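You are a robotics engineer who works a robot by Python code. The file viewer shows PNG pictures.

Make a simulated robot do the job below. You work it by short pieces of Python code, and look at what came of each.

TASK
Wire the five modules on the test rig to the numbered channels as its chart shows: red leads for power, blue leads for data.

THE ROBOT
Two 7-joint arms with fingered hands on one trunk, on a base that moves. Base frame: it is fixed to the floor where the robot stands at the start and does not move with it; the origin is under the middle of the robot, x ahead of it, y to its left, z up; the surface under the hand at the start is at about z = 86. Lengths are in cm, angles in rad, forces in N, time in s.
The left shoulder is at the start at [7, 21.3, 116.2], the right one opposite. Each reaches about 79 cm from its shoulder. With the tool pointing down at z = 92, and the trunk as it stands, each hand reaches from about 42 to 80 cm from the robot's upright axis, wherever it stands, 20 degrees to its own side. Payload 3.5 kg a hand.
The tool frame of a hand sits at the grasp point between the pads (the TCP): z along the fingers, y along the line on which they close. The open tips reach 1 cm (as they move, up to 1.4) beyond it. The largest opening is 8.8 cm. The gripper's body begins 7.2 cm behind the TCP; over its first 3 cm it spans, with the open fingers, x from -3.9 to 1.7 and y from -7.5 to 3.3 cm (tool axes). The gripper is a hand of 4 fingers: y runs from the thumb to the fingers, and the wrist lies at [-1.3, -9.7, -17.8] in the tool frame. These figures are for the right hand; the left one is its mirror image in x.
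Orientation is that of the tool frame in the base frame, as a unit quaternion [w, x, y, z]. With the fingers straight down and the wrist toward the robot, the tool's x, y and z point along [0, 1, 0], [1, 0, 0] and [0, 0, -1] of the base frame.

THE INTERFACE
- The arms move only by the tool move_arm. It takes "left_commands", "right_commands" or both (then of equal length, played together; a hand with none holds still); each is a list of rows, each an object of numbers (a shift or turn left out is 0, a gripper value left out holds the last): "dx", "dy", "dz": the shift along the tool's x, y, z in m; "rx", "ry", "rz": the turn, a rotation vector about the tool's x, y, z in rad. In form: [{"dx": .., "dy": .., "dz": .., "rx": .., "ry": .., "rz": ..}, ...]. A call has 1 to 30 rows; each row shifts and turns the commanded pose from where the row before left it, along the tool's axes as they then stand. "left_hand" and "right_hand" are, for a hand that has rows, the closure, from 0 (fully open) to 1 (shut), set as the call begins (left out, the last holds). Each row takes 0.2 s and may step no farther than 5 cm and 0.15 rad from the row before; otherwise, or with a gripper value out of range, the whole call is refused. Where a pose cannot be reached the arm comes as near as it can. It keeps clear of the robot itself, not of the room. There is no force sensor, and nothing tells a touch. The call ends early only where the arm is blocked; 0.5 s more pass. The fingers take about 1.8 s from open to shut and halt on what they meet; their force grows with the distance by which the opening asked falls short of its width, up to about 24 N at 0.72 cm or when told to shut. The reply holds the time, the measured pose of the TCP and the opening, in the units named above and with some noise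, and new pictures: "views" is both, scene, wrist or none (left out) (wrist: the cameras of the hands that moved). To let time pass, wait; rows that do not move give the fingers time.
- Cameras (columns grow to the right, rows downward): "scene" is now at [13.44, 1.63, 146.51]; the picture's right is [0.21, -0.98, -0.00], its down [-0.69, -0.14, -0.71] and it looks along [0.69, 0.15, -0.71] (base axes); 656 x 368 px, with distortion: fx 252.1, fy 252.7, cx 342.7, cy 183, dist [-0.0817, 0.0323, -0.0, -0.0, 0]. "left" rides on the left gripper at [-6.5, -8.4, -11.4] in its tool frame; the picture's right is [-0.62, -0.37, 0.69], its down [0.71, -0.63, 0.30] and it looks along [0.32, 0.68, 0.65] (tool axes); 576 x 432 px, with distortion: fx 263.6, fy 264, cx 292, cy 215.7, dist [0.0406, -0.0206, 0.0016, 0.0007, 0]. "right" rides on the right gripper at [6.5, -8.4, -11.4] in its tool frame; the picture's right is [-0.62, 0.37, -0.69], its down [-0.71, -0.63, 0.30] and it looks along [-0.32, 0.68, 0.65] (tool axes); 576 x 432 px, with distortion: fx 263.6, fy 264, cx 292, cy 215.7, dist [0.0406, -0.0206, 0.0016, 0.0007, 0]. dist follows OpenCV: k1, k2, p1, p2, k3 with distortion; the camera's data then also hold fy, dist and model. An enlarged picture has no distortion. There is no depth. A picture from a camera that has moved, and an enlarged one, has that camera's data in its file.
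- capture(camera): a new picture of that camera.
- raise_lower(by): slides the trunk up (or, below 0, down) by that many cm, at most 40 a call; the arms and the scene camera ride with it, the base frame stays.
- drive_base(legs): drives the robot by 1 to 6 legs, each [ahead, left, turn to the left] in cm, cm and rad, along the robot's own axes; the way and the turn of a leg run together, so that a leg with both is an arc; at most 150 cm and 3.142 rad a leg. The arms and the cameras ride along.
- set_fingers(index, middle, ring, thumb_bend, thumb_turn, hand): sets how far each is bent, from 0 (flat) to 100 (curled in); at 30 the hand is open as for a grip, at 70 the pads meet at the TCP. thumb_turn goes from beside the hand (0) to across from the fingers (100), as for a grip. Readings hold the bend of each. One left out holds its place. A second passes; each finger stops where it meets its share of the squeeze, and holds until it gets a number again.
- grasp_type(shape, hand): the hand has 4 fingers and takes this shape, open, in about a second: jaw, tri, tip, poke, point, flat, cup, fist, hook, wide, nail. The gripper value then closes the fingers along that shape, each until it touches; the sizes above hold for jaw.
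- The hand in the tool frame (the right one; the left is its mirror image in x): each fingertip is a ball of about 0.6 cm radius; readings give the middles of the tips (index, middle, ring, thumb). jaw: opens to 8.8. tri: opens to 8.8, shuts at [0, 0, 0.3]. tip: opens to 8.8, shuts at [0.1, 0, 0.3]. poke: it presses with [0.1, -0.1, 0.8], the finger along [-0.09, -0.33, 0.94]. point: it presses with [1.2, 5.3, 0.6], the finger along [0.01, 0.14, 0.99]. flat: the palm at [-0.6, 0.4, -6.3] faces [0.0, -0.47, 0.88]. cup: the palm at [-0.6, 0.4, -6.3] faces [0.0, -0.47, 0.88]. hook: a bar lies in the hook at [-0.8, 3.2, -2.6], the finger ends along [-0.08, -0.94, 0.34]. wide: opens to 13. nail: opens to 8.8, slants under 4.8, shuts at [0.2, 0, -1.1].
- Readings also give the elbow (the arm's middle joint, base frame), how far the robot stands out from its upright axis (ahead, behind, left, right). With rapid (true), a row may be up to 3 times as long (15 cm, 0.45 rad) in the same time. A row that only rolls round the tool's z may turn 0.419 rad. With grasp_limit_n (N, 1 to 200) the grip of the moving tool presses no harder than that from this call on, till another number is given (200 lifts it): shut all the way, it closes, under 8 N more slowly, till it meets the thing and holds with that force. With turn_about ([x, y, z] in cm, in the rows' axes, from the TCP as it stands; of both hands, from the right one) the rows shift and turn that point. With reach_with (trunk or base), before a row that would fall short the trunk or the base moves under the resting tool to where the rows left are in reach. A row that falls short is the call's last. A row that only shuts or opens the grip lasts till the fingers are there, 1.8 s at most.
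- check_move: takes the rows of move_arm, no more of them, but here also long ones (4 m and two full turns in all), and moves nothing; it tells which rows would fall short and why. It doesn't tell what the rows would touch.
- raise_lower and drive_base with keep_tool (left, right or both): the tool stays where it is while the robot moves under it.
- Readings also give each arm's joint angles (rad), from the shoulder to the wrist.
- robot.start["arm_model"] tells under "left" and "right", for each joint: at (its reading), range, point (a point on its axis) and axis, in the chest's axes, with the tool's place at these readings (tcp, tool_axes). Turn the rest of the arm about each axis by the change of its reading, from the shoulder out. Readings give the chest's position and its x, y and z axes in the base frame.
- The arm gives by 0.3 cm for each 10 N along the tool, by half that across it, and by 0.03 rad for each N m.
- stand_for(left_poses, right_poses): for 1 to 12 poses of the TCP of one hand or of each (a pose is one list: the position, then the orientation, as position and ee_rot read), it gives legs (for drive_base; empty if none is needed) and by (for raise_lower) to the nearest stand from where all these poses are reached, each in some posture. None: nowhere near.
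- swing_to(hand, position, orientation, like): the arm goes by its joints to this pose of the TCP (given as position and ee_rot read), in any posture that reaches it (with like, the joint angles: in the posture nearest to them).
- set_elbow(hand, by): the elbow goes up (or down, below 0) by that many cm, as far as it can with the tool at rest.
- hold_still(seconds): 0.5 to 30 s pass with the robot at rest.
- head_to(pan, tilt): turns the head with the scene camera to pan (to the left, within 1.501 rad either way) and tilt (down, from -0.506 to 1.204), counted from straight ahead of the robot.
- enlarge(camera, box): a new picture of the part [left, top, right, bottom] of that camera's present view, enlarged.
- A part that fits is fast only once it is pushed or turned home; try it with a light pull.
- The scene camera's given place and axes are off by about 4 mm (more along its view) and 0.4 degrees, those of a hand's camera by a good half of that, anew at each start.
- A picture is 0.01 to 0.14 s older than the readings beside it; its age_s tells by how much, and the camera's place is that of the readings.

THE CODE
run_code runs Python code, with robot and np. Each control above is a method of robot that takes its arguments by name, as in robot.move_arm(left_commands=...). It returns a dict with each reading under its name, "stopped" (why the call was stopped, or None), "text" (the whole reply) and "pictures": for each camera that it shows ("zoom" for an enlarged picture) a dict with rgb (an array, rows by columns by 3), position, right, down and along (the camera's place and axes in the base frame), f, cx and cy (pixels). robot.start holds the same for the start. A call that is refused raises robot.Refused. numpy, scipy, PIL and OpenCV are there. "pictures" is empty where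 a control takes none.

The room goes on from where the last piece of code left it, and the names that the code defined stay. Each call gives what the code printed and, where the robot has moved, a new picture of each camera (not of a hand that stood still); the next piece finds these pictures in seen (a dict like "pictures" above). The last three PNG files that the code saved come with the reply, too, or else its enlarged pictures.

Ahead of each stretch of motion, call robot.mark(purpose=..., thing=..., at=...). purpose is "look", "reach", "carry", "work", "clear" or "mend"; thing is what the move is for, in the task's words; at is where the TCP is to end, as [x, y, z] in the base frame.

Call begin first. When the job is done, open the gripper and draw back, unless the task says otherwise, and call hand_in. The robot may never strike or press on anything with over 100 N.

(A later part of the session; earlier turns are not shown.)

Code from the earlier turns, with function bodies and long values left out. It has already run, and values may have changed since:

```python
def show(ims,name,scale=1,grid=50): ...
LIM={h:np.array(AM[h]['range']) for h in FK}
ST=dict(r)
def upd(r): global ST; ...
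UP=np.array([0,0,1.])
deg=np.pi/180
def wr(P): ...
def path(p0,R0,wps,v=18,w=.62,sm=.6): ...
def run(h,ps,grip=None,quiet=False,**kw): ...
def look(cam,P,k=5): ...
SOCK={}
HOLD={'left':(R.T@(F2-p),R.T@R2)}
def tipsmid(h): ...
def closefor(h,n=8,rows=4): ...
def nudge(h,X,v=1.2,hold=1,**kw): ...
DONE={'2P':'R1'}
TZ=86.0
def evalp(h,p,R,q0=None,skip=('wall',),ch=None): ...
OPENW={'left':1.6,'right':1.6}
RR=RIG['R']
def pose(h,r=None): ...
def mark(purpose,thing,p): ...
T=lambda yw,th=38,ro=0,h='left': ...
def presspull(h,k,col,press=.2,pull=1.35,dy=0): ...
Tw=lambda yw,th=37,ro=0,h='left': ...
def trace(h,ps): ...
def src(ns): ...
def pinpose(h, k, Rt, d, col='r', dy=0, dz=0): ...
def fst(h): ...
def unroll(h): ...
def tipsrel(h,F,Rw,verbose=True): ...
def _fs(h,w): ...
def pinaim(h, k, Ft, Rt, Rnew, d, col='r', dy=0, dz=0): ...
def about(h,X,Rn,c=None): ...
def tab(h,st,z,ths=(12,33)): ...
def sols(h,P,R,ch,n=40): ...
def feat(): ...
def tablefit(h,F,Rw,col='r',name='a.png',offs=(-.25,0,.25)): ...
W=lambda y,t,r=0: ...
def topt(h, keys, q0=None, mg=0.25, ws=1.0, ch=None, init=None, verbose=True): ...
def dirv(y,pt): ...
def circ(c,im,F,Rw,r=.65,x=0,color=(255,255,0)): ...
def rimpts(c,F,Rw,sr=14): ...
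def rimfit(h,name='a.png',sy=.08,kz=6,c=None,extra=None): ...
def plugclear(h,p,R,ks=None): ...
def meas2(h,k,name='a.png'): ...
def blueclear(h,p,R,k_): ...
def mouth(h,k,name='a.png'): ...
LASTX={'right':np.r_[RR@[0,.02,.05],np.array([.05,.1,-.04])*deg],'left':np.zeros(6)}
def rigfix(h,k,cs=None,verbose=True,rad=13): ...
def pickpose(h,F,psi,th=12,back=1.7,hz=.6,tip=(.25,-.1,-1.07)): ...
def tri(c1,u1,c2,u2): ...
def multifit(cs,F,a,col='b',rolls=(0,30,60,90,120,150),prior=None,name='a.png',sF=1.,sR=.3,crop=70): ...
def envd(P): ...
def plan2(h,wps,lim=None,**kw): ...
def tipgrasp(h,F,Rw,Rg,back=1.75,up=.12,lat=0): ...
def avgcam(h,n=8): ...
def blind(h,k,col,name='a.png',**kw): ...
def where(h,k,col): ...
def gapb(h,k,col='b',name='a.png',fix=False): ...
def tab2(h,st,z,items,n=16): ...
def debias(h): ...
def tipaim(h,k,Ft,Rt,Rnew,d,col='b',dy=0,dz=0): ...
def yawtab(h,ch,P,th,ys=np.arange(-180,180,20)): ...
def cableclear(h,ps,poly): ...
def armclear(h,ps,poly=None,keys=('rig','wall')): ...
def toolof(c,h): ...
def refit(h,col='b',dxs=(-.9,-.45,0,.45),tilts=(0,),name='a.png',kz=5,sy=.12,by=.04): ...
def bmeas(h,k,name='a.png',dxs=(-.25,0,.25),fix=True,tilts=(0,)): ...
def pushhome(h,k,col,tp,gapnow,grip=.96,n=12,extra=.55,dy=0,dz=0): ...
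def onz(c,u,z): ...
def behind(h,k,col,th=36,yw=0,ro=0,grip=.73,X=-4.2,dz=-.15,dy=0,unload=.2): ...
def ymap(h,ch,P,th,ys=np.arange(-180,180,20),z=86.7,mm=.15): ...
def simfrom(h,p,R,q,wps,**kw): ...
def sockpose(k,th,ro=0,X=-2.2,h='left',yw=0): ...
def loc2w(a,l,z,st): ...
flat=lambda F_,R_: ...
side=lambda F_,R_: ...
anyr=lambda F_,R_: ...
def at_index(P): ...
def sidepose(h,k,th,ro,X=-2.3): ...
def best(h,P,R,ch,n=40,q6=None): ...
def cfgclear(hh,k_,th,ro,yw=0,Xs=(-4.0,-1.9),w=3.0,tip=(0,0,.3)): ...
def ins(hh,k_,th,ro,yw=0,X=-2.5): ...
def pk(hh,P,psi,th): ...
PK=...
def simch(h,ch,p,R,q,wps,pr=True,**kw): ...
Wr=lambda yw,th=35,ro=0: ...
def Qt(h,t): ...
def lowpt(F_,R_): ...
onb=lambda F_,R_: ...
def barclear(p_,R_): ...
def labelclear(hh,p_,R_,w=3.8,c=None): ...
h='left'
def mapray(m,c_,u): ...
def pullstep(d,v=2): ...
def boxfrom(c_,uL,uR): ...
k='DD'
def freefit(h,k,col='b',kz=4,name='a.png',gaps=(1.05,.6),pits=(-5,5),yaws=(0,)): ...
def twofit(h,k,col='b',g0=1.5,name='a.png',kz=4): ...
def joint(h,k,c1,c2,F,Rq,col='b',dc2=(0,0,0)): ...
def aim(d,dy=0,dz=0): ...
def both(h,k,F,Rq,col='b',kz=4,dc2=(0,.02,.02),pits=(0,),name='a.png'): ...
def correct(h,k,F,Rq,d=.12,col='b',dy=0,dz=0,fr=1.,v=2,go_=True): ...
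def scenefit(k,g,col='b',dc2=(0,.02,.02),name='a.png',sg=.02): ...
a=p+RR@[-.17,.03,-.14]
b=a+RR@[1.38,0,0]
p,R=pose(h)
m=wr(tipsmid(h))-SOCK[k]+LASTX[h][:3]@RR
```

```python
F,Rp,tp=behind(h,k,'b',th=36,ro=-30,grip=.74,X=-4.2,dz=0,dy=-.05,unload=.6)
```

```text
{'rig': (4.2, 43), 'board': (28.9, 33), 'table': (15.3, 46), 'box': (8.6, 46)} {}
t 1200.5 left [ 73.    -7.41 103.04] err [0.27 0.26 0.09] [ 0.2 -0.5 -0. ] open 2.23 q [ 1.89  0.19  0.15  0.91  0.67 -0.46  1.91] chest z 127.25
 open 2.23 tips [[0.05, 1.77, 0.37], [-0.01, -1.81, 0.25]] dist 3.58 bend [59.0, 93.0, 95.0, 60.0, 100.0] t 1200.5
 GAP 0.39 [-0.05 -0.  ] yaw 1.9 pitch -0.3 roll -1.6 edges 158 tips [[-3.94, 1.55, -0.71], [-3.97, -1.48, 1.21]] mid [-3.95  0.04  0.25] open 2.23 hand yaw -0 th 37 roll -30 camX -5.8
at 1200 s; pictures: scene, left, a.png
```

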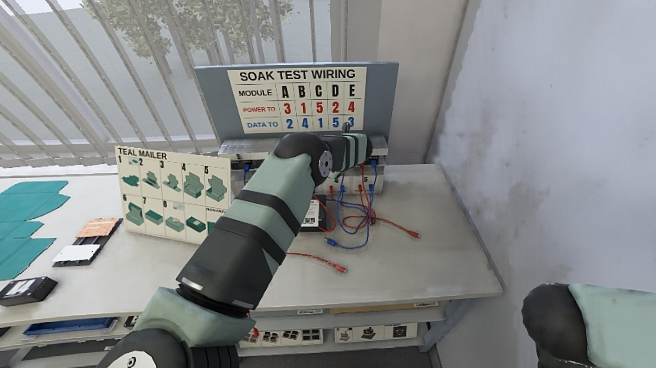

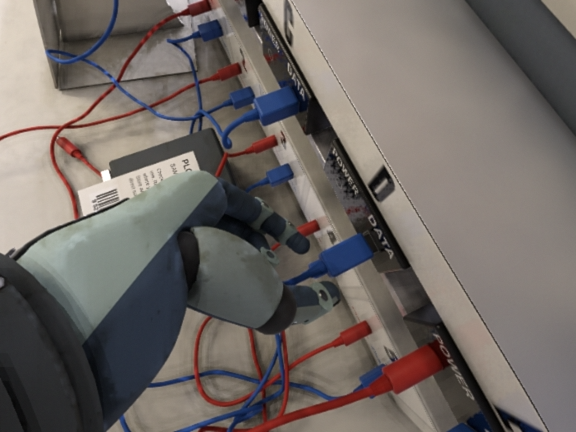

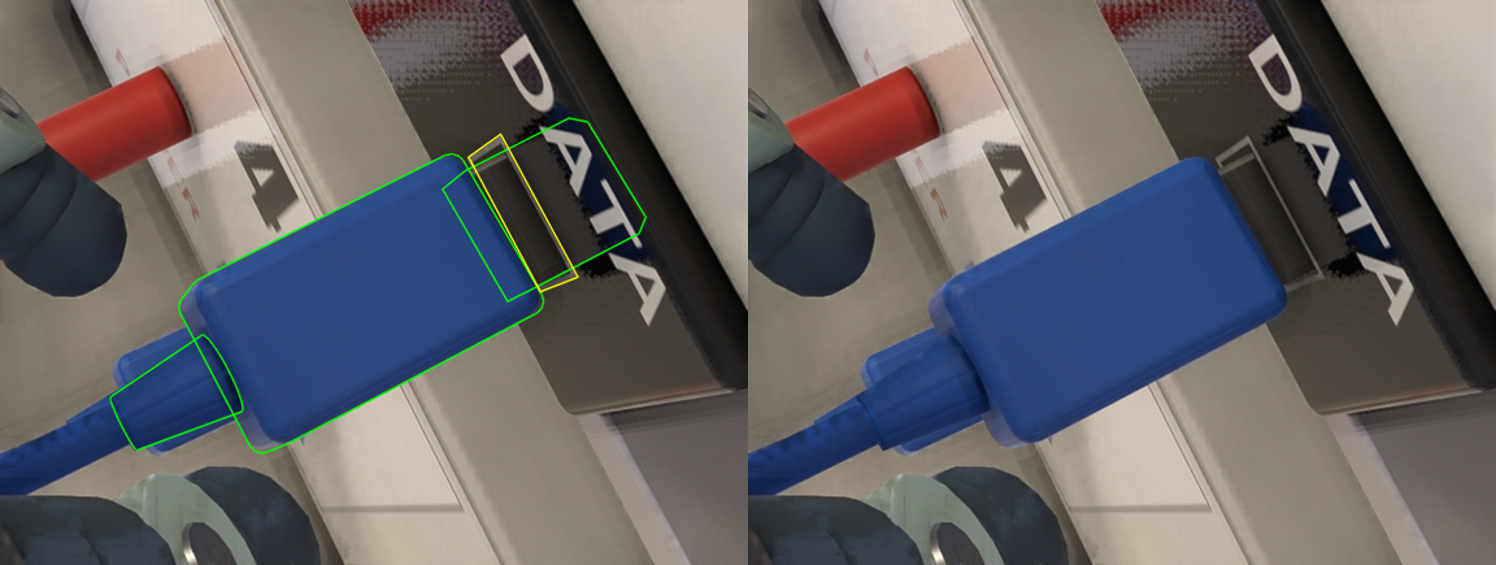

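```python
p,R=pose(h);a=p+RR@[.08,-.03,-.18];b=a+RR@[1.25,0,0]
mark('work','blue plug in DD: push it home from behind',b)
run(h,path(p,R,[(a,R)],v=1,sm=.2)+[(a,R)]*4+path(a,R,[(b,R)],v=1.3,sm=.2)+[(b,R)],grip=.96,grasp_limit_n=12);fst(h)
F,Rp,tp=gapb(h,k,'b',fix=True)
```

```text
t 1204.2 left [ 74.19  -7.2  102.97] err [-0.14  0.11  0.11] [-0.2 -0.  -0.2] open 0.3 q [ 1.82  0.18  0.12  0.77  0.65 -0.54  1.88] chest z 127.16
 open 0.3 tips [[-0.06, 0.87, 0.39], [-0.43, -1.02, 0.32]] dist 1.93 bend [67.0, 93.0, 95.0, 68.0, 99.0] t 1204.2
 GAP 0.41 [-0.08 -0.1 ] yaw 5.3 pitch 4.0 roll -0.0 edges 117 tips [[-2.9, 0.82, -0.14], [-2.64, -0.67, 1.05]] mid [-2.77  0.07  0.45] open 0.3 hand yaw 0 th 37 roll -30 camX -4.9
at 1204 s; pictures: scene, left, a.png
```

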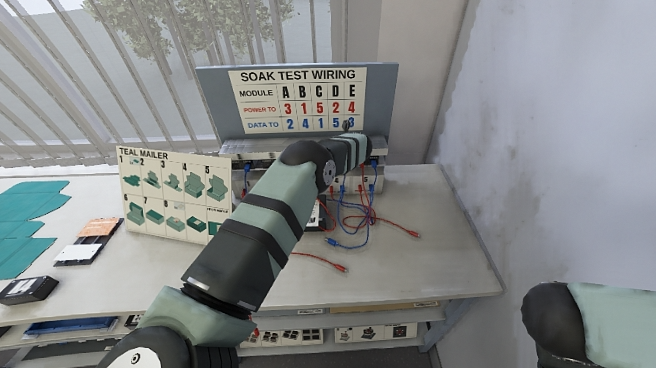

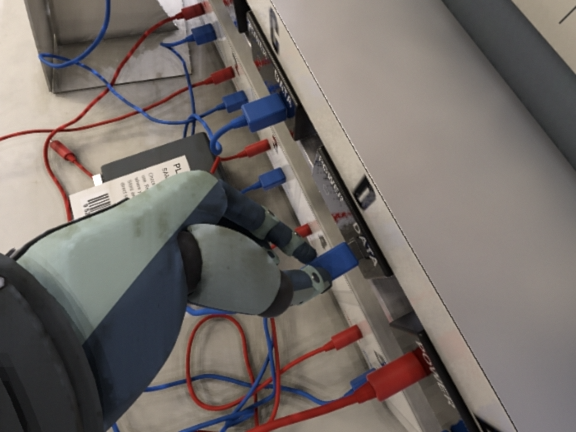

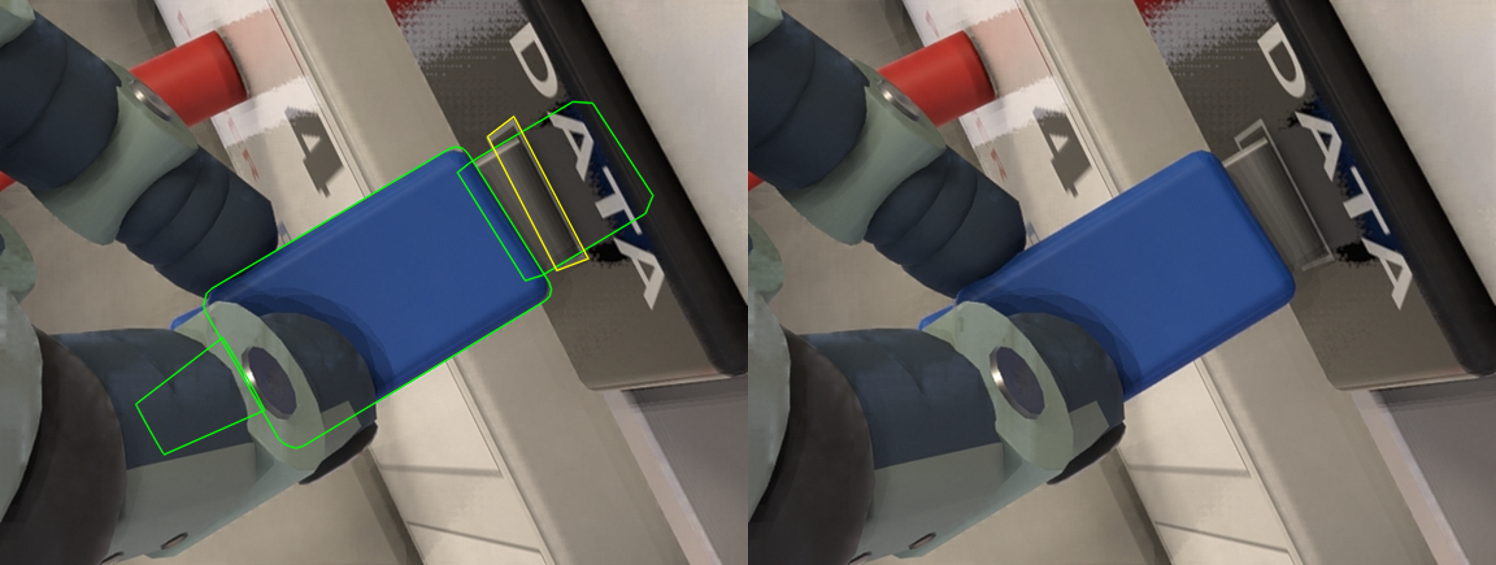

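```python
F,Rp,tp=behind(h,k,'b',th=38,ro=-14,yw=-3,grip=.76,X=-3.85,dz=-.12,dy=-.03,unload=.15)
```

```text
{'rig': (4.0, 40), 'board': (29.8, 33), 'table': (15.4, 46), 'box': (8.5, 46)} {}
t 1206.9 left [ 73.05  -7.5  102.34] err [ 0.07 -0.06 -0.08] [0.4 0.3 0.2] open 2.22 q [ 1.72  0.01 -0.08  0.67  0.77 -0.63  1.82] chest z 127.11
 open 2.22 tips [[-0.08, 1.73, 0.25], [0.0, -1.72, 0.15]] dist 3.45 bend [59.0, 93.0, 95.0, 59.0, 100.0] t 1206.9
 GAP 0.42 [-0.02 -0.12] yaw 4.7 pitch 1.7 roll 0.2 edges 149 tips [[-3.75, 1.85, -0.68], [-4.07, -1.48, 0.19]] mid [-3.91  0.18 -0.24] open 2.22 hand yaw -3 th 38 roll -14 camX -6.3
at 1207 s; pictures: scene, left, a.png
```

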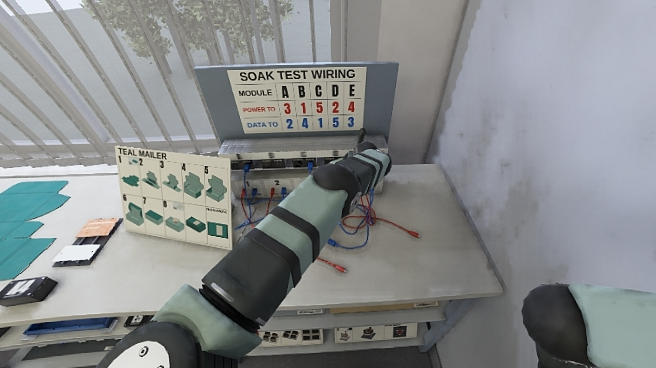

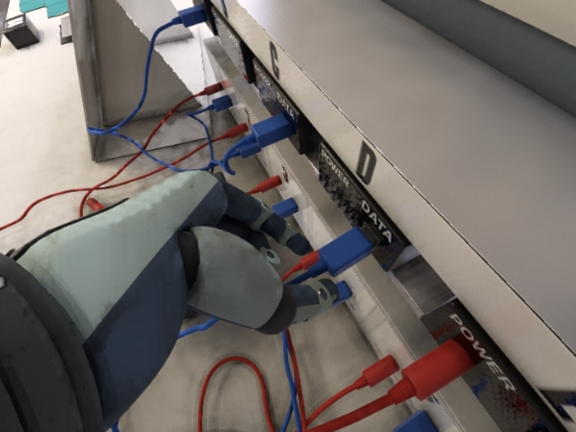

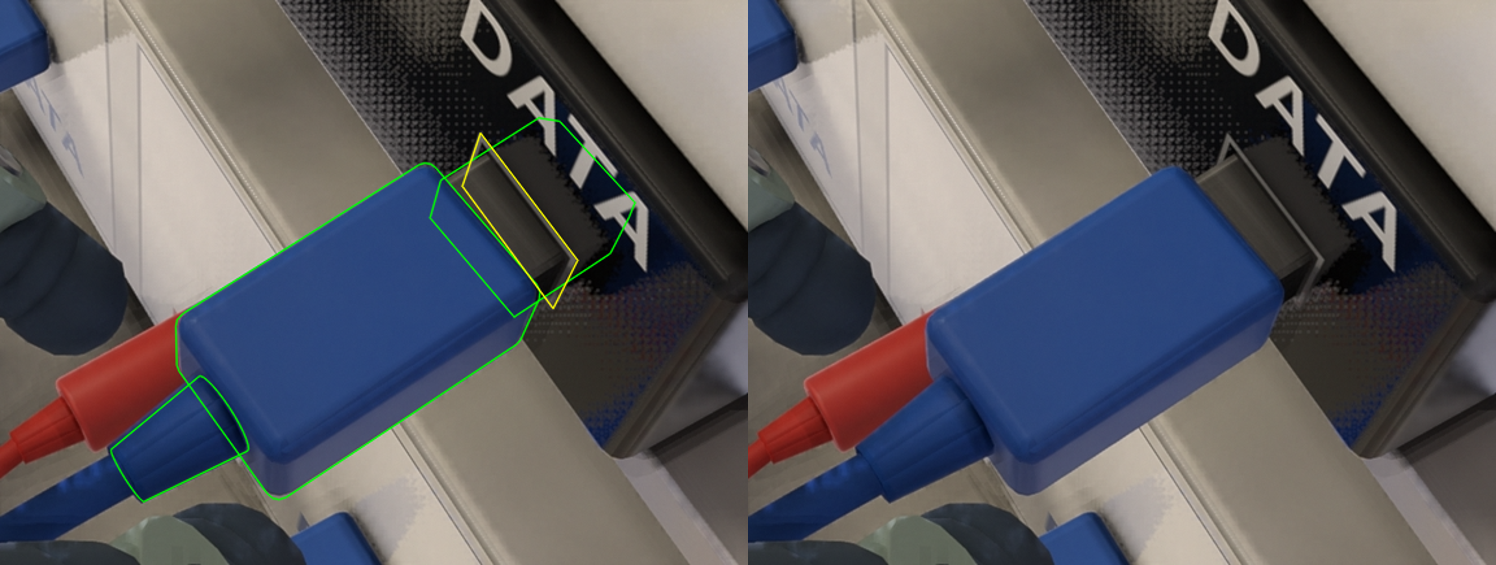

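```python
p,R=pose(h);a=p+RR@[.06,-.15,.08];b=a+RR@[1.2,0,0]
mark('work','blue plug in DD: push it home from behind',b)
run(h,path(p,R,[(a,R)],v=1,sm=.2)+[(a,R)]*4+path(a,R,[(b,R)],v=1.3,sm=.2)+[(b,R)],grip=.96,grasp_limit_n=12);fst(h)
F,Rp,tp=gapb(h,k,'b',fix=True)
```

```text
t 1210.8 left [ 73.68  -7.4  102.56] err [-0.64  0.12  0.14] [-0.3  0.2 -0.4] open 0.56 q [ 1.63  0.   -0.18  0.5   0.72 -0.77  1.83] chest z 127.12
 open 0.56 tips [[-0.11, 0.78, 0.39], [0.03, -0.89, 0.17]] dist 1.69 bend [68.0, 100.0, 100.0, 66.0, 100.0] t 1210.8
 GAP -0.01 [ 0.02 -0.14] yaw 0.9 pitch 3.7 roll -0.6 edges 145 tips [[-3.07, 0.77, -0.43], [-3.4, -0.82, 0.07]] mid [-3.23 -0.03 -0.18] open 0.56 hand yaw -3 th 38 roll -14 camX -5.6
at 1211 s; pictures: scene, left, a.png
```

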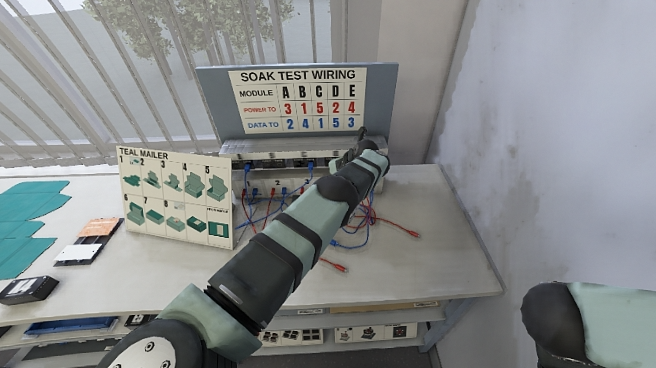

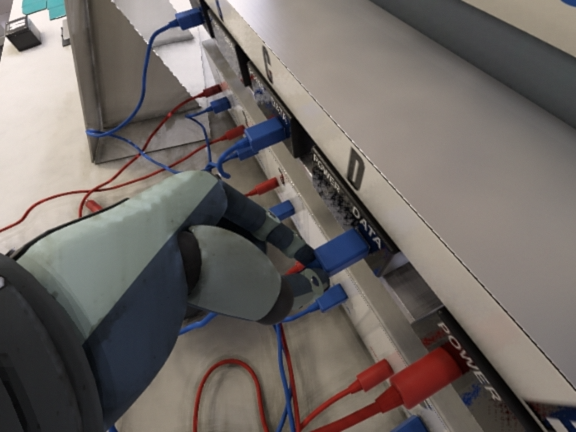

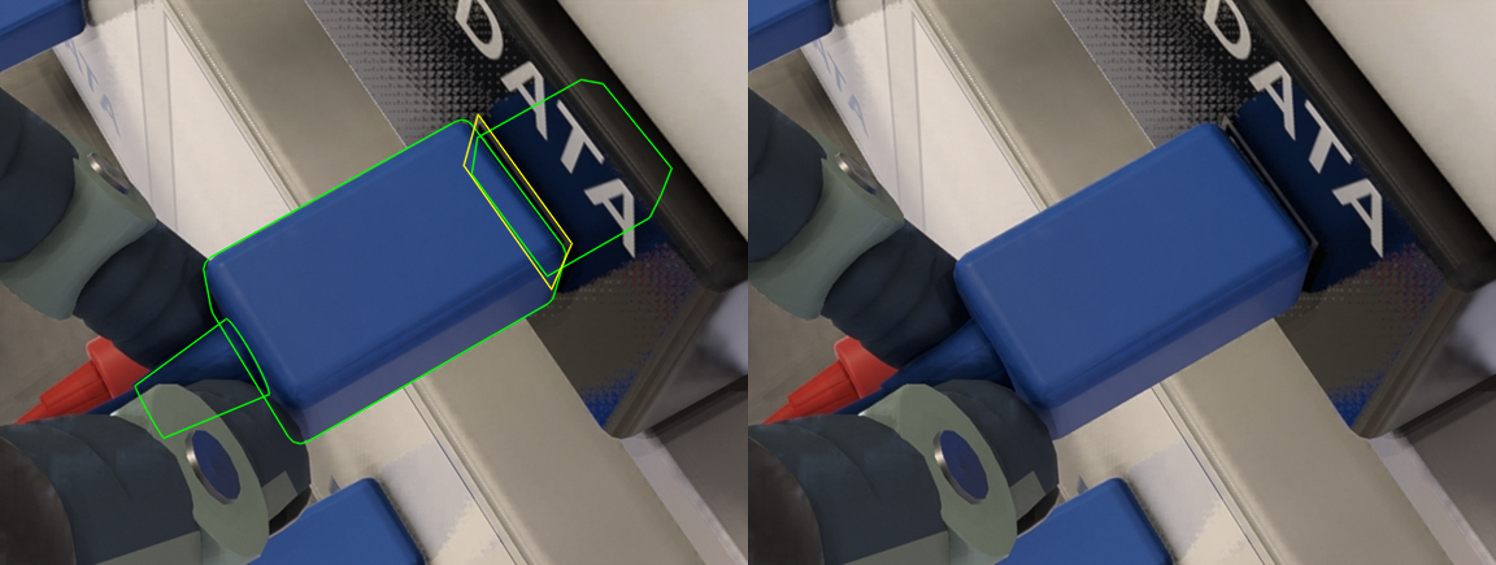

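```python
nudge(h,[.05,.02,.14],v=.5,hold=1,quiet=True)
F,Rp,x=presspull(h,k,'b',press=.12,pull=1.55)
```

```text
t 1214.0 left [ 73.12  -7.69 102.54] err [ 0.76 -0.09  0.05] [ 0.1 -0.3  0.2] open 0.33 q [ 1.72  0.01 -0.07  0.67  0.78 -0.63  1.81] chest z 127.08
 GAP -0.01 [-0.01 -0.03] yaw 1.6 pitch 1.2 roll 0.8 edges 131 tips [[-3.76, 0.49, -0.44], [-4.12, -1.07, 0.08]] mid [-3.94 -0.29 -0.18] open 0.33
at 1214 s; pictures: scene, left, a.png
```

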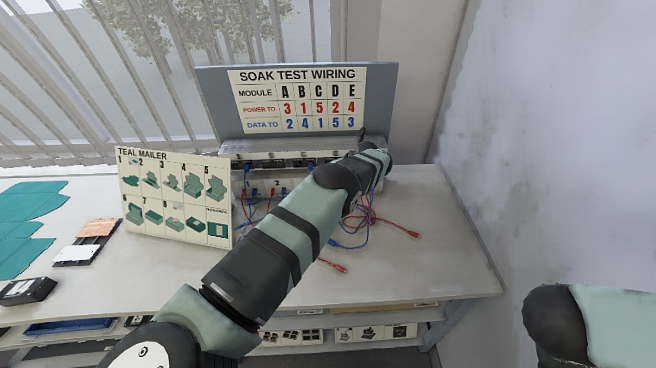

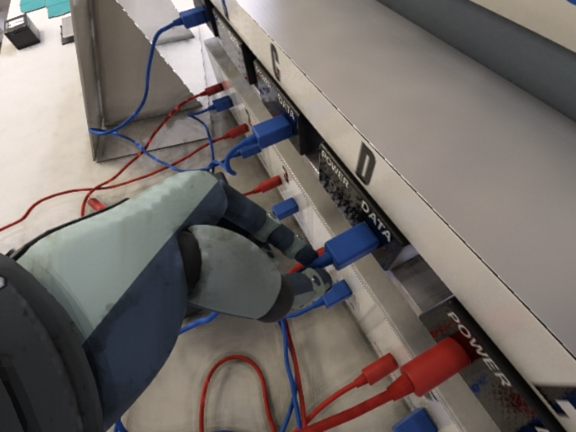

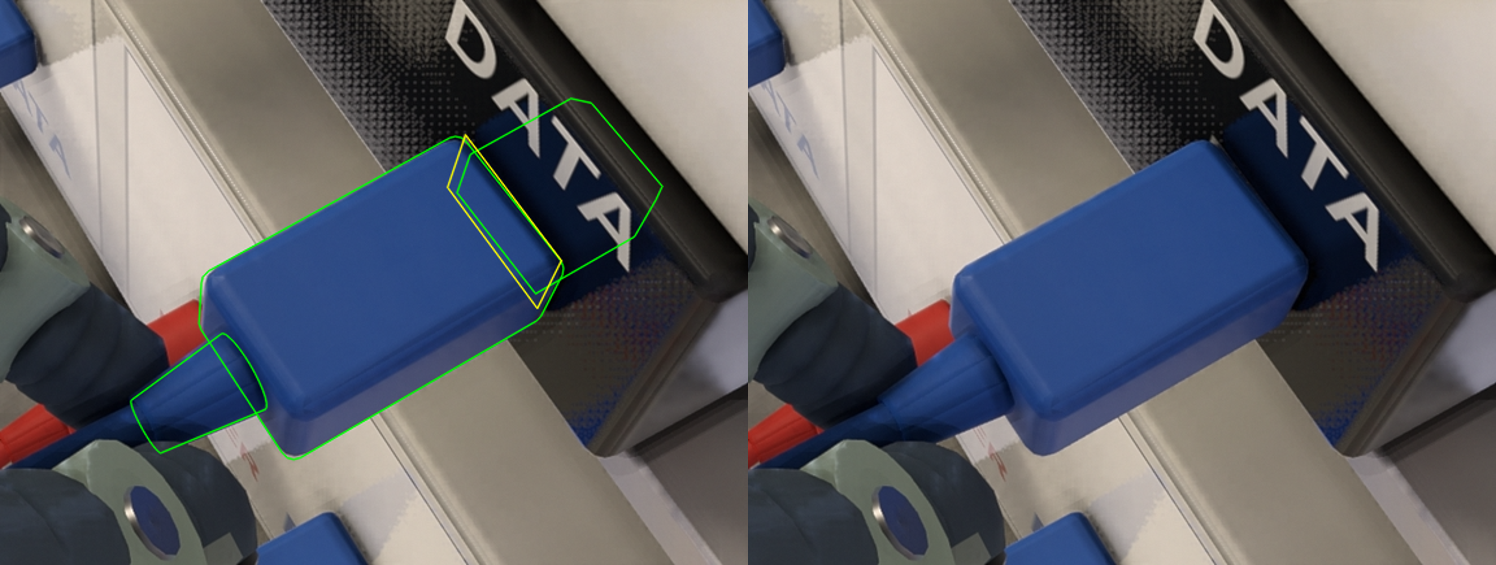

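```python
DONE['DD']='B1'
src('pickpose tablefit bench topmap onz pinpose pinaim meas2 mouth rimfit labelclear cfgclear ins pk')
print(PK)
```

```text
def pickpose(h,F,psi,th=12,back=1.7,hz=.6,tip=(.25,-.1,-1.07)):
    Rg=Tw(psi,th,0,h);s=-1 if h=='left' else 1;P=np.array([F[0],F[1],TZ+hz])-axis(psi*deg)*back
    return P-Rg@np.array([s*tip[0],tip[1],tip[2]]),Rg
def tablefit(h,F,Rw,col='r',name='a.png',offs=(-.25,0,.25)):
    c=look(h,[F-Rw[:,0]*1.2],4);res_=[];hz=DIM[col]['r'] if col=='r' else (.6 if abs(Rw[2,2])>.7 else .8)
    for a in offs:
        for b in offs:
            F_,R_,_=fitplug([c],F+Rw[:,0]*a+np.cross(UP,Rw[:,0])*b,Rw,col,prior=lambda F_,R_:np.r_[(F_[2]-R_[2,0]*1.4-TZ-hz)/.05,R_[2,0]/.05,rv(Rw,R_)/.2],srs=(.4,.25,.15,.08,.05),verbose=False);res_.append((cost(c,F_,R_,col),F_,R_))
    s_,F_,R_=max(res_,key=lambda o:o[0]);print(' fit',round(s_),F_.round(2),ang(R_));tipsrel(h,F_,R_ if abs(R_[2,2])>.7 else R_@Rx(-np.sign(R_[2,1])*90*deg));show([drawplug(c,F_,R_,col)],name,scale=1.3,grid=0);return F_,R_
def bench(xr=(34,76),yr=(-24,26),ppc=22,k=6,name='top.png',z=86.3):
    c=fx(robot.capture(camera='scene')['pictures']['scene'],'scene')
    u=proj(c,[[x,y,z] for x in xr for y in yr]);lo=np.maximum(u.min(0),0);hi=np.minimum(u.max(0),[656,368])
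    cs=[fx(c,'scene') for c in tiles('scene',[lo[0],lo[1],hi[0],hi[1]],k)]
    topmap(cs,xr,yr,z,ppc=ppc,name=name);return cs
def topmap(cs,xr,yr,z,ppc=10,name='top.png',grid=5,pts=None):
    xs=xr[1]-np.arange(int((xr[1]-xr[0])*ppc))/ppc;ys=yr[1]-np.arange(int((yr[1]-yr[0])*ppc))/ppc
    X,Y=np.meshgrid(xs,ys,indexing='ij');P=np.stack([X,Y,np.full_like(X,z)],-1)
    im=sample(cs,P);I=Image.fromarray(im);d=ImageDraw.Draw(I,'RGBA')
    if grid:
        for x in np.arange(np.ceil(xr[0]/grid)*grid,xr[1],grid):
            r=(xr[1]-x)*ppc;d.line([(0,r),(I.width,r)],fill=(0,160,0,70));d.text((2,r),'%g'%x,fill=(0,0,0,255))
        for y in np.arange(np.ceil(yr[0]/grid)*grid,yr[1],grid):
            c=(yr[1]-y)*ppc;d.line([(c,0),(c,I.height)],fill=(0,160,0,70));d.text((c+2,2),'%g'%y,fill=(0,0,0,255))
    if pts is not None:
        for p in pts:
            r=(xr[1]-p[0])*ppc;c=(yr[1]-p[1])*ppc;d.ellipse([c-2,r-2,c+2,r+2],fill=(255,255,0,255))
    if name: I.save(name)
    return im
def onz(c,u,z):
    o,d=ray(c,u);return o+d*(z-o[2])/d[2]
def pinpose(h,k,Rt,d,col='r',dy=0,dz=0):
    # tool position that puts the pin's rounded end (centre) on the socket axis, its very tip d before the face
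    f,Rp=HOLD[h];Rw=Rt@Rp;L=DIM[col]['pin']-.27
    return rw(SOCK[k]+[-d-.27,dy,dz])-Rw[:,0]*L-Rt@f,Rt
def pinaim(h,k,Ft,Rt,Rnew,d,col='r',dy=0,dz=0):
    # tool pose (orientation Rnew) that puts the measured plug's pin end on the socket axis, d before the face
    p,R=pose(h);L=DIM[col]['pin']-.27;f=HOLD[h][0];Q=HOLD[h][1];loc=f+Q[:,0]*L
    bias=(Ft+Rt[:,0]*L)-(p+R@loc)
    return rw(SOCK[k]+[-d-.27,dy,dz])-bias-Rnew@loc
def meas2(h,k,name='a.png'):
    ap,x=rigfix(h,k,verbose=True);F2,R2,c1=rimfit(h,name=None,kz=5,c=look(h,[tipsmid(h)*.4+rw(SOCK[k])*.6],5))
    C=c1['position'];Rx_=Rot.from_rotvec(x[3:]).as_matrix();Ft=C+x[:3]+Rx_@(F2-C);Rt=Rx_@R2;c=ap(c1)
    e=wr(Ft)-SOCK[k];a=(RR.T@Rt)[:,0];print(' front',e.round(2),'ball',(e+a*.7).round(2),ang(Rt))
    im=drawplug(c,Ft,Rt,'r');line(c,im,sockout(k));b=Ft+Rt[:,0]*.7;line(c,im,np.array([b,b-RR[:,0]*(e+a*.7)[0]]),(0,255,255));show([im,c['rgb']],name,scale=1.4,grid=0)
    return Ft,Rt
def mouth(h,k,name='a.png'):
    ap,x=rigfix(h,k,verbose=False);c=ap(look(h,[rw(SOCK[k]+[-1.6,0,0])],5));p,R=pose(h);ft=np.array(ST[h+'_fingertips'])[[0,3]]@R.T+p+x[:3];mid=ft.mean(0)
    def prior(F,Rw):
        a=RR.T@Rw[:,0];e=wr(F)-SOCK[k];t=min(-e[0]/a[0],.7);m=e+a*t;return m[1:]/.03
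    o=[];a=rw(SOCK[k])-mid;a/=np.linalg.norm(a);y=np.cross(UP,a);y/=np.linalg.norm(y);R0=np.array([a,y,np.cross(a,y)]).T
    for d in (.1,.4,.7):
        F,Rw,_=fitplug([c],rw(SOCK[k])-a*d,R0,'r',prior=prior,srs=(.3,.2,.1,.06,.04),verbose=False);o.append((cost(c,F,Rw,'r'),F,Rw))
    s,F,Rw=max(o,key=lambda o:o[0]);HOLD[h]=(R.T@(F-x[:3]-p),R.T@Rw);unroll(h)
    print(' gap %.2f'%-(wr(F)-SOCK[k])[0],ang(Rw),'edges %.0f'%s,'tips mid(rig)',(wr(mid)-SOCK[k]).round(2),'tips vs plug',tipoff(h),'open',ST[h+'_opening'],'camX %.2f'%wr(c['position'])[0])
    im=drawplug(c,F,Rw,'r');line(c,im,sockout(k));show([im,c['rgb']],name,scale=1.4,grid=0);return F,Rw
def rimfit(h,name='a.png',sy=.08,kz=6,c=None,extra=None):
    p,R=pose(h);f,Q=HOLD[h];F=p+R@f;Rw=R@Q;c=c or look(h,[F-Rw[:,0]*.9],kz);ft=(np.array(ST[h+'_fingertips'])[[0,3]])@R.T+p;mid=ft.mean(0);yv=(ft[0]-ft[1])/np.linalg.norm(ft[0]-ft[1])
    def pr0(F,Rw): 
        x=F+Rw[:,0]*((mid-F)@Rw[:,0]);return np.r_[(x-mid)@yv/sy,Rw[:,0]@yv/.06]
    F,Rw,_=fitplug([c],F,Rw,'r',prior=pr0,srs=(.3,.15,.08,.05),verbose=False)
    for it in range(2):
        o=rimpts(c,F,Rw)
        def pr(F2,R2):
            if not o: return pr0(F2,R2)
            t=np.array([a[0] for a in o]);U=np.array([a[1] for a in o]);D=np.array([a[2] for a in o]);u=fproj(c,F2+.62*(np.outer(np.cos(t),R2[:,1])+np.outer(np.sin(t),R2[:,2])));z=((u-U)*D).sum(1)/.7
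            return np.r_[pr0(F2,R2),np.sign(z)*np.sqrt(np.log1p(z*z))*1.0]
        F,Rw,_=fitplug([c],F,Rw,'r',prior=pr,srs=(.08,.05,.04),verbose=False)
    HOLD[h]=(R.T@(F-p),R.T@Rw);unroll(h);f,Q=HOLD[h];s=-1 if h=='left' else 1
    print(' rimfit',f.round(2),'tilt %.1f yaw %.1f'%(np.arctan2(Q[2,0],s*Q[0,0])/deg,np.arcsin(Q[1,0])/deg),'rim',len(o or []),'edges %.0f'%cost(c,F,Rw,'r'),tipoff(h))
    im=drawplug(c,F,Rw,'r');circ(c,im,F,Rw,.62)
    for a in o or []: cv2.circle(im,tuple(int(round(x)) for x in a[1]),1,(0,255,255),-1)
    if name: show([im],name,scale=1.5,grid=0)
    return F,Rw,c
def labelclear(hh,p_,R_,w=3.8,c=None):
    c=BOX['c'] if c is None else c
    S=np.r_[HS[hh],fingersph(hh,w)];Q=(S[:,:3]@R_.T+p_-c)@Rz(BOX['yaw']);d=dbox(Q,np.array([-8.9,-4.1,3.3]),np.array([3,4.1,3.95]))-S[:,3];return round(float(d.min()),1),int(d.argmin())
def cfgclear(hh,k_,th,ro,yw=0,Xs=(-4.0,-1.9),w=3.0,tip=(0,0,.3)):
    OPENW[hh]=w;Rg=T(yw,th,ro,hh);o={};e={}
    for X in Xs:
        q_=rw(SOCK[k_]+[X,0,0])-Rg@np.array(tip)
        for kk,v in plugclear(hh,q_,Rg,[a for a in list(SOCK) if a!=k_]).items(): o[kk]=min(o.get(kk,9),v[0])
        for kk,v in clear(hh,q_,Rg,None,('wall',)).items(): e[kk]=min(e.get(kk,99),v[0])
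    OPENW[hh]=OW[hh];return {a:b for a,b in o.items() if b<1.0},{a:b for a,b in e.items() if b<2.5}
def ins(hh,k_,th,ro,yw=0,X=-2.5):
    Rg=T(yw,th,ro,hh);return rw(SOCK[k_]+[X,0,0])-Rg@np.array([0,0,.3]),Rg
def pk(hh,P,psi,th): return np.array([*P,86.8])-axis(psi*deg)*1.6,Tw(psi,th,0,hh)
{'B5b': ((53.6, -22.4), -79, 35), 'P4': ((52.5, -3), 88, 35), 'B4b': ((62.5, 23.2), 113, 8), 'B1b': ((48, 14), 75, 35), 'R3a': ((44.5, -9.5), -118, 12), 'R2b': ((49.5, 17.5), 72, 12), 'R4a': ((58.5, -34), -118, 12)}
at 1214 s; pictures: none, as the robot has not moved
```

```python
c=look('scene',[[44.7,-9.5,86.6]],10);c3=look('scene',[[55,-5,86.6]],3)
show([c['rgb'],c3['rgb']],'a.png',scale=1.4)
cR3=c
```

```text
at 1214 s; pictures: a.png
```

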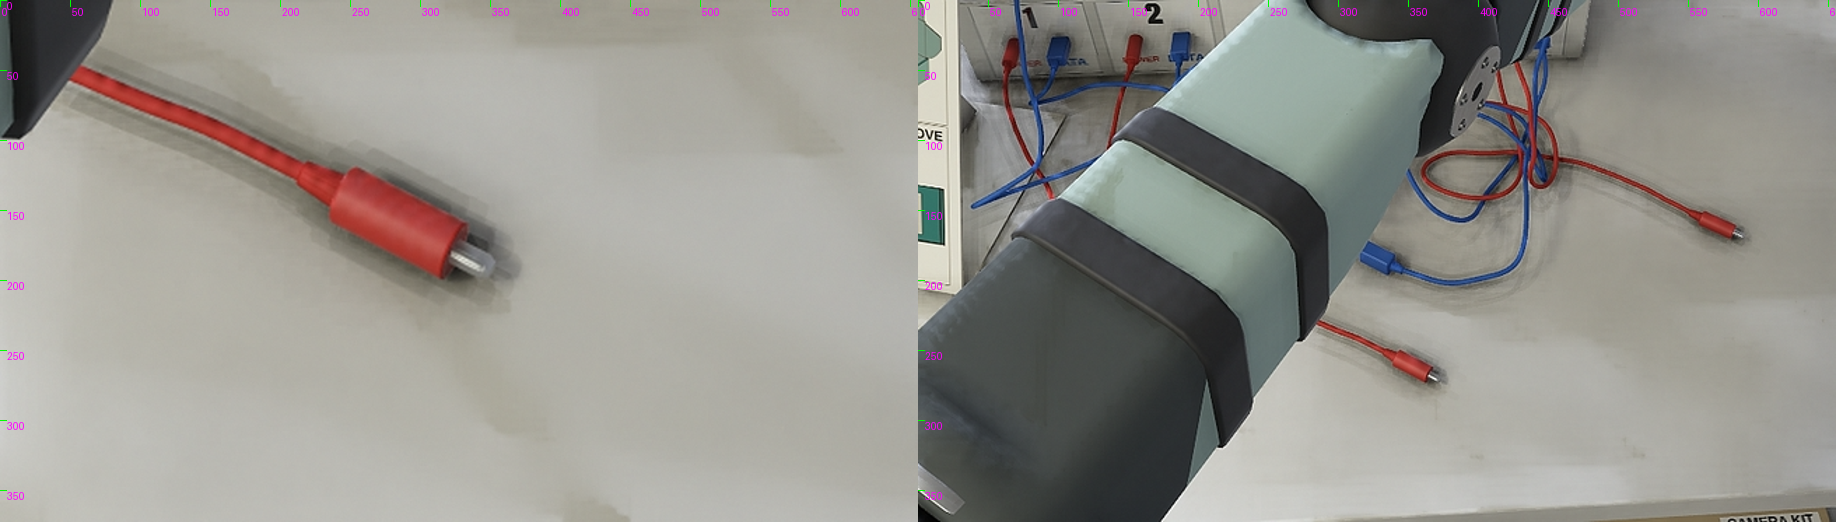

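```python
F0=onz(cR3,(326,180),TZ+.65);B0=onz(cR3,(244,140),TZ+.65);a=F0-B0;print(F0,B0,np.linalg.norm(a))
FR3,RR3=multifit([cR3],F0,a,col='r',prior=onb if False else (lambda F,R:np.r_[(F[2]-TZ-.65)/.03,R[2,0]/.03]))
psi=np.arctan2(RR3[1,0],RR3[0,0])/deg;print(psi)
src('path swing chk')
pg,Rg=pickpose(h,FR3,psi,th=11,back=1.75,hz=.62);print(pg)
p,R=pose(h);OPENW[h]=2.4
w1=p+RR@[-1.0,0,3.0];w2=p+RR@[-8,-1,4]
wps=[(w1,R),(w2,T(-20,32,-8,h)),(pg+[3,0,11],Tw(-95,15,0,h)),(pg+[0,0,3.0],Rg)]
ps=plan2(h,wps)
```

```text
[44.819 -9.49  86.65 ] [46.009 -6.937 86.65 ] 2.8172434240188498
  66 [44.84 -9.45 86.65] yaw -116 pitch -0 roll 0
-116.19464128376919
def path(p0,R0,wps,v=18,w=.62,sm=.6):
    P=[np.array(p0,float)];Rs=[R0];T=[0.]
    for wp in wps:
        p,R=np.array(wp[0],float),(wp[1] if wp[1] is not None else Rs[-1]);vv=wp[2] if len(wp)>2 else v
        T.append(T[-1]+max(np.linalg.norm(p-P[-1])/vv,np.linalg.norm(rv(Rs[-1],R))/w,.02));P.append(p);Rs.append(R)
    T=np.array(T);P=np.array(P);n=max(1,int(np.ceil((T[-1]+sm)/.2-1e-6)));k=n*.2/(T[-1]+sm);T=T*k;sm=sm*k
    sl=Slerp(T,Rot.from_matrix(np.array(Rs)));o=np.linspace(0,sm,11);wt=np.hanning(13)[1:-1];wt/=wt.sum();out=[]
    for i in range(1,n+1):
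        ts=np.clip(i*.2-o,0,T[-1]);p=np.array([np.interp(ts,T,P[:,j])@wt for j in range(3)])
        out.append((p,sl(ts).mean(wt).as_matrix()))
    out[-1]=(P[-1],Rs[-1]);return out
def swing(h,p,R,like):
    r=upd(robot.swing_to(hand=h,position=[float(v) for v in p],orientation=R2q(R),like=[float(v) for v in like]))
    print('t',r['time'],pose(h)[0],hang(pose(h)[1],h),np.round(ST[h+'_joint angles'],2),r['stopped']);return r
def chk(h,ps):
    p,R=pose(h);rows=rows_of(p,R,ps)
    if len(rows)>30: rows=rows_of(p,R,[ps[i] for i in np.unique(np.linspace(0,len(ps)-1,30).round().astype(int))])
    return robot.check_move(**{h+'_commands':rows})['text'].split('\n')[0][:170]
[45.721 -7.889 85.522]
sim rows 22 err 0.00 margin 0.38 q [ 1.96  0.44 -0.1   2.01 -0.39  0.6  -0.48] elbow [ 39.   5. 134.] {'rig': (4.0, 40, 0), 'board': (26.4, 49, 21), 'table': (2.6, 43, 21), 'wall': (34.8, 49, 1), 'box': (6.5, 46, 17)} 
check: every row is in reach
at 1214 s; pictures: scene, a.png
```

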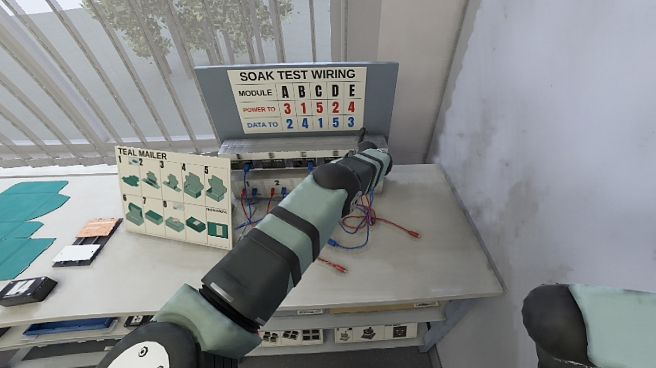

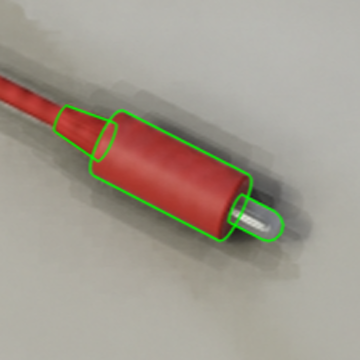

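```python
p,R=pose(h);w1=p+RR@[-1.2,.2,3.0];w2=p+RR@[-9,-1,4.5];R2w=T(-22,31,-8,h)
mark('clear','blue plug in DD',w2)
run(h,[(p,R)]*2+path(p,R,[(w1,R,8),(w2,R2w)]),grip=.75,grasp_limit_n=10)
mark('reach','red lead from channel 1 (free end)',pg)
upd(robot.grasp_type(shape='nail',hand=h))
ps=plan2(h,[(pg+[3,0,11],Tw(-95,15,0,h)),(pg+[0,0,2.6],Rg)])
if plan2.ok:
    run(h,ps,grip=.775);fst(h);FR3,RR3=tablefit(h,FR3,RR3,'r')
```

```text
t 1217.7 left [ 64.25  -9.46 107.14] err [-0.02  0.14  0.1 ] [ 0.2 -0.3 -0. ] open 2.24 q [ 2.19  0.02  0.1   1.46  0.76 -0.28  1.66] chest z 127.26
sim rows 18 err 0.00 margin 0.38 q [ 1.94  0.42 -0.11  1.99 -0.41  0.61 -0.47] elbow [ 39.   5. 134.] {'rig': (11.8, 41, 0), 'board': (26.3, 49, 17), 'table': (2.6, 40, 17), 'wall': (36.6, 36, 0), 'box': (6.4, 46, 13)} 
check: every row is in reach 
t 1223.4 left [45.74 -7.95 88.25] err [ 0.02 -0.06  0.13] [-0.1  0.1  0. ] open 2.0 q [ 1.92  0.26 -0.24  2.   -0.54  0.65 -0.38] chest z 127.39
 open 2.0 tips [[-0.18, 1.62, -1.06], [-0.13, -1.66, -1.23]] dist 3.28 bend [71.0, 93.0, 95.0, 50.0, 100.0] t 1223.4
 fit 82 [44.94 -9.29 86.61] yaw -122.5 pitch -0.1 roll 0.0
 tips vs plug [[-1.6, 1.74, 2.71], [-1.66, -1.54, 2.87]] mid [-1.63  0.1   2.79]
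at 1223 s; pictures: scene, left, a.png
```

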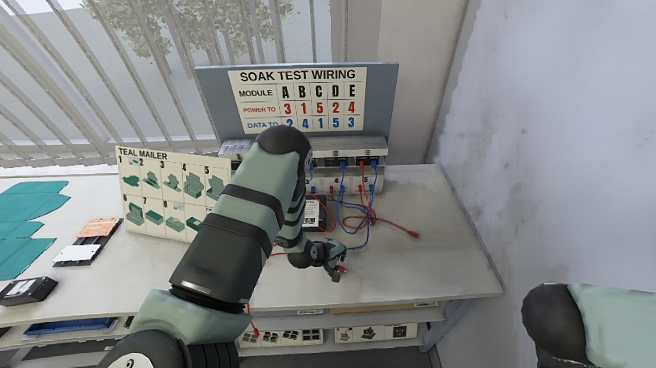

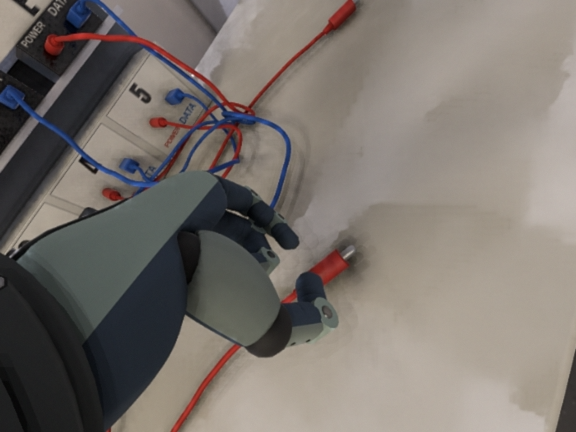

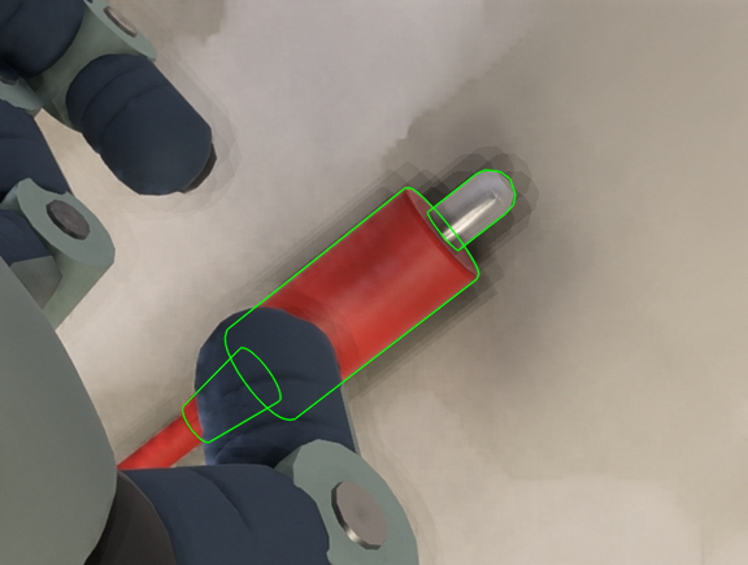

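```python
p,R=pose(h);a_=RR3[:,0].copy();a_[2]=0;a_/=np.linalg.norm(a_);y_=np.cross(UP,a_)
pg=p+a_*(-1.75+1.63)+y_*(-.1)+UP*(-2.79-.05)
mark('reach','red lead from channel 1 (free end)',pg)
run(h,path(p,R,[(pg,R)],v=4,sm=.4)+[(pg,R)]);o=tipsrel(h,FR3,RR3)
print((np.array(ST[h+'_fingertips'])[[0,3]]@pose(h)[1].T+pose(h)[0])[:,2]-TZ)
```

```text
t 1225.3 left [45.54 -7.74 85.48] err [-0.16  0.06  0.07] [ 0.1 -0.1 -0. ] open 2.01 q [ 1.82  0.28 -0.21  1.92 -0.55  0.67 -0.38] chest z 127.31
 tips vs plug [[-1.66, 1.46, -0.03], [-1.73, -1.76, 0.08]] mid [-1.69 -0.15  0.02]
[0.584 0.695]
at 1225 s; pictures: scene, left
```

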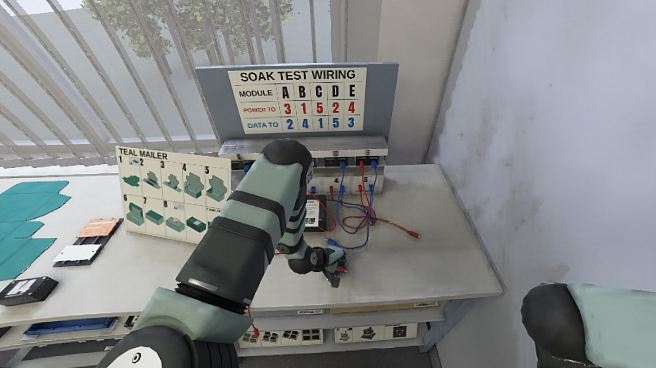

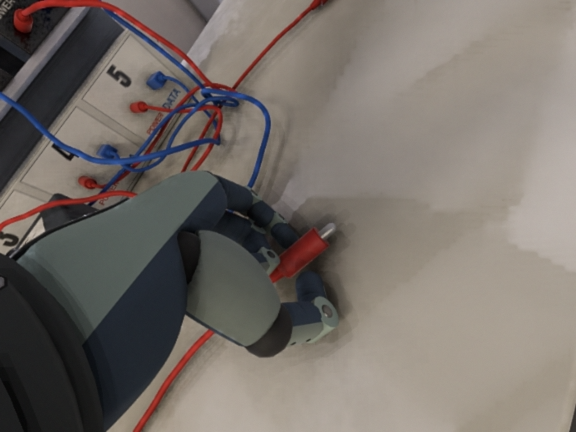

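```python
closefor(h,7,5);fst(h);p,R=pose(h);HOLD[h]=(R.T@(FR3-p),R.T@RR3);refit(h,'r',dxs=(-.3,0,.3))
cs=None;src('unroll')
```

```text
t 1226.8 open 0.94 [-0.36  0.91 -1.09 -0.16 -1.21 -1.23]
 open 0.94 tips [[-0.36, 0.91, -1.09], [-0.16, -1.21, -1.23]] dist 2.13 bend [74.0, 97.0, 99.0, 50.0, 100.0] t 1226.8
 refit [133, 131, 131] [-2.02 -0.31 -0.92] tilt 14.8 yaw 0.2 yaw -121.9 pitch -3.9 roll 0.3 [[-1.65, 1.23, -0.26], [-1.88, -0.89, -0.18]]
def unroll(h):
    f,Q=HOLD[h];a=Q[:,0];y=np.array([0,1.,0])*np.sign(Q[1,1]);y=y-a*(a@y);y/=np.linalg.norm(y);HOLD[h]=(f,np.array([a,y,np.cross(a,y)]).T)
at 1227 s; pictures: scene, left, a.png
```

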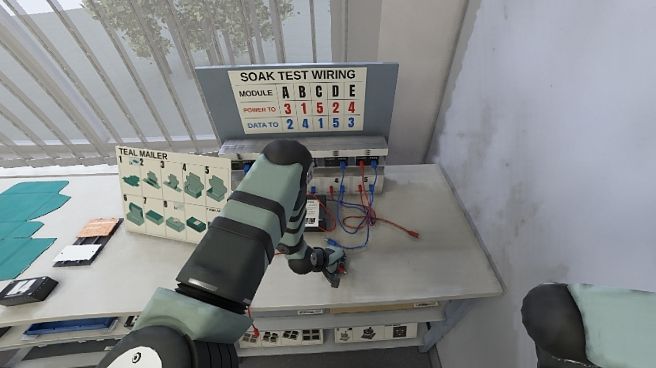

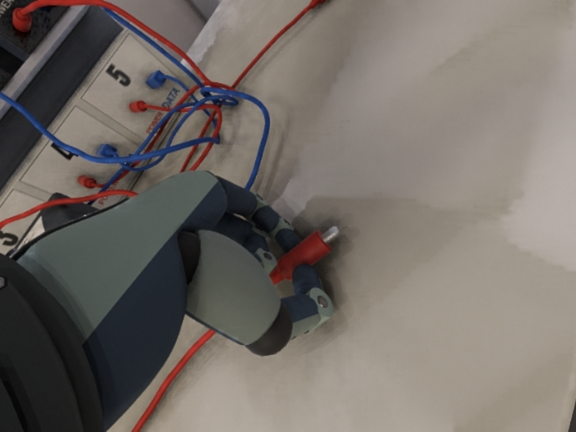

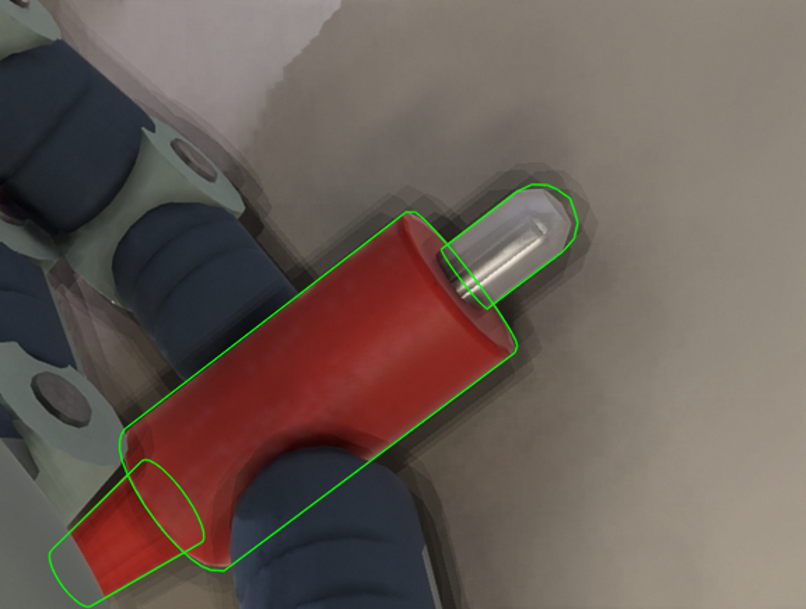

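```python
k='BP';OPENW[h]=2.0;p,R=pose(h)
qs,Rs=pinpose(h,k,T(0,30,0,h),1.0);print(qs)
wps=[(p+[.3,.8,2.5],R,6),(np.array([47,0,94.]),Tw(-100,13,0,h)),(np.array([50,10,101.]),Tw(-55,20,0,h)),(qs+RR@[-9,-1,1],T(-6,28,0,h)),(qs,Rs,8)]
ps=plan2(h,wps,v=14,w=.55,lim=dict(table=-.6));print([plugclear(h,*a) for a in ps[-3:]]);trace(h,ps) if False else None
```

```text
[ 71.207  18.806 100.598]
sim rows 31 err 0.00 margin 0.23 q [ 1.83  0.33 -0.33  1.03  0.57 -0.42  1.66] elbow [ 39.   3. 132.] {'rig': (3.0, 40, 30), 'board': (4.4, 42, 23), 'table': (-0.0, 40, 0), 'wall': (46.9, 42, 0), 'box': (5.1, 42, 5)} 
check: every row is in reach 
[{'AD': (2.0, 42)}, {'AD': (1.6, 42)}, {'AD': (1.6, 42)}]
at 1227 s; pictures: scene
```

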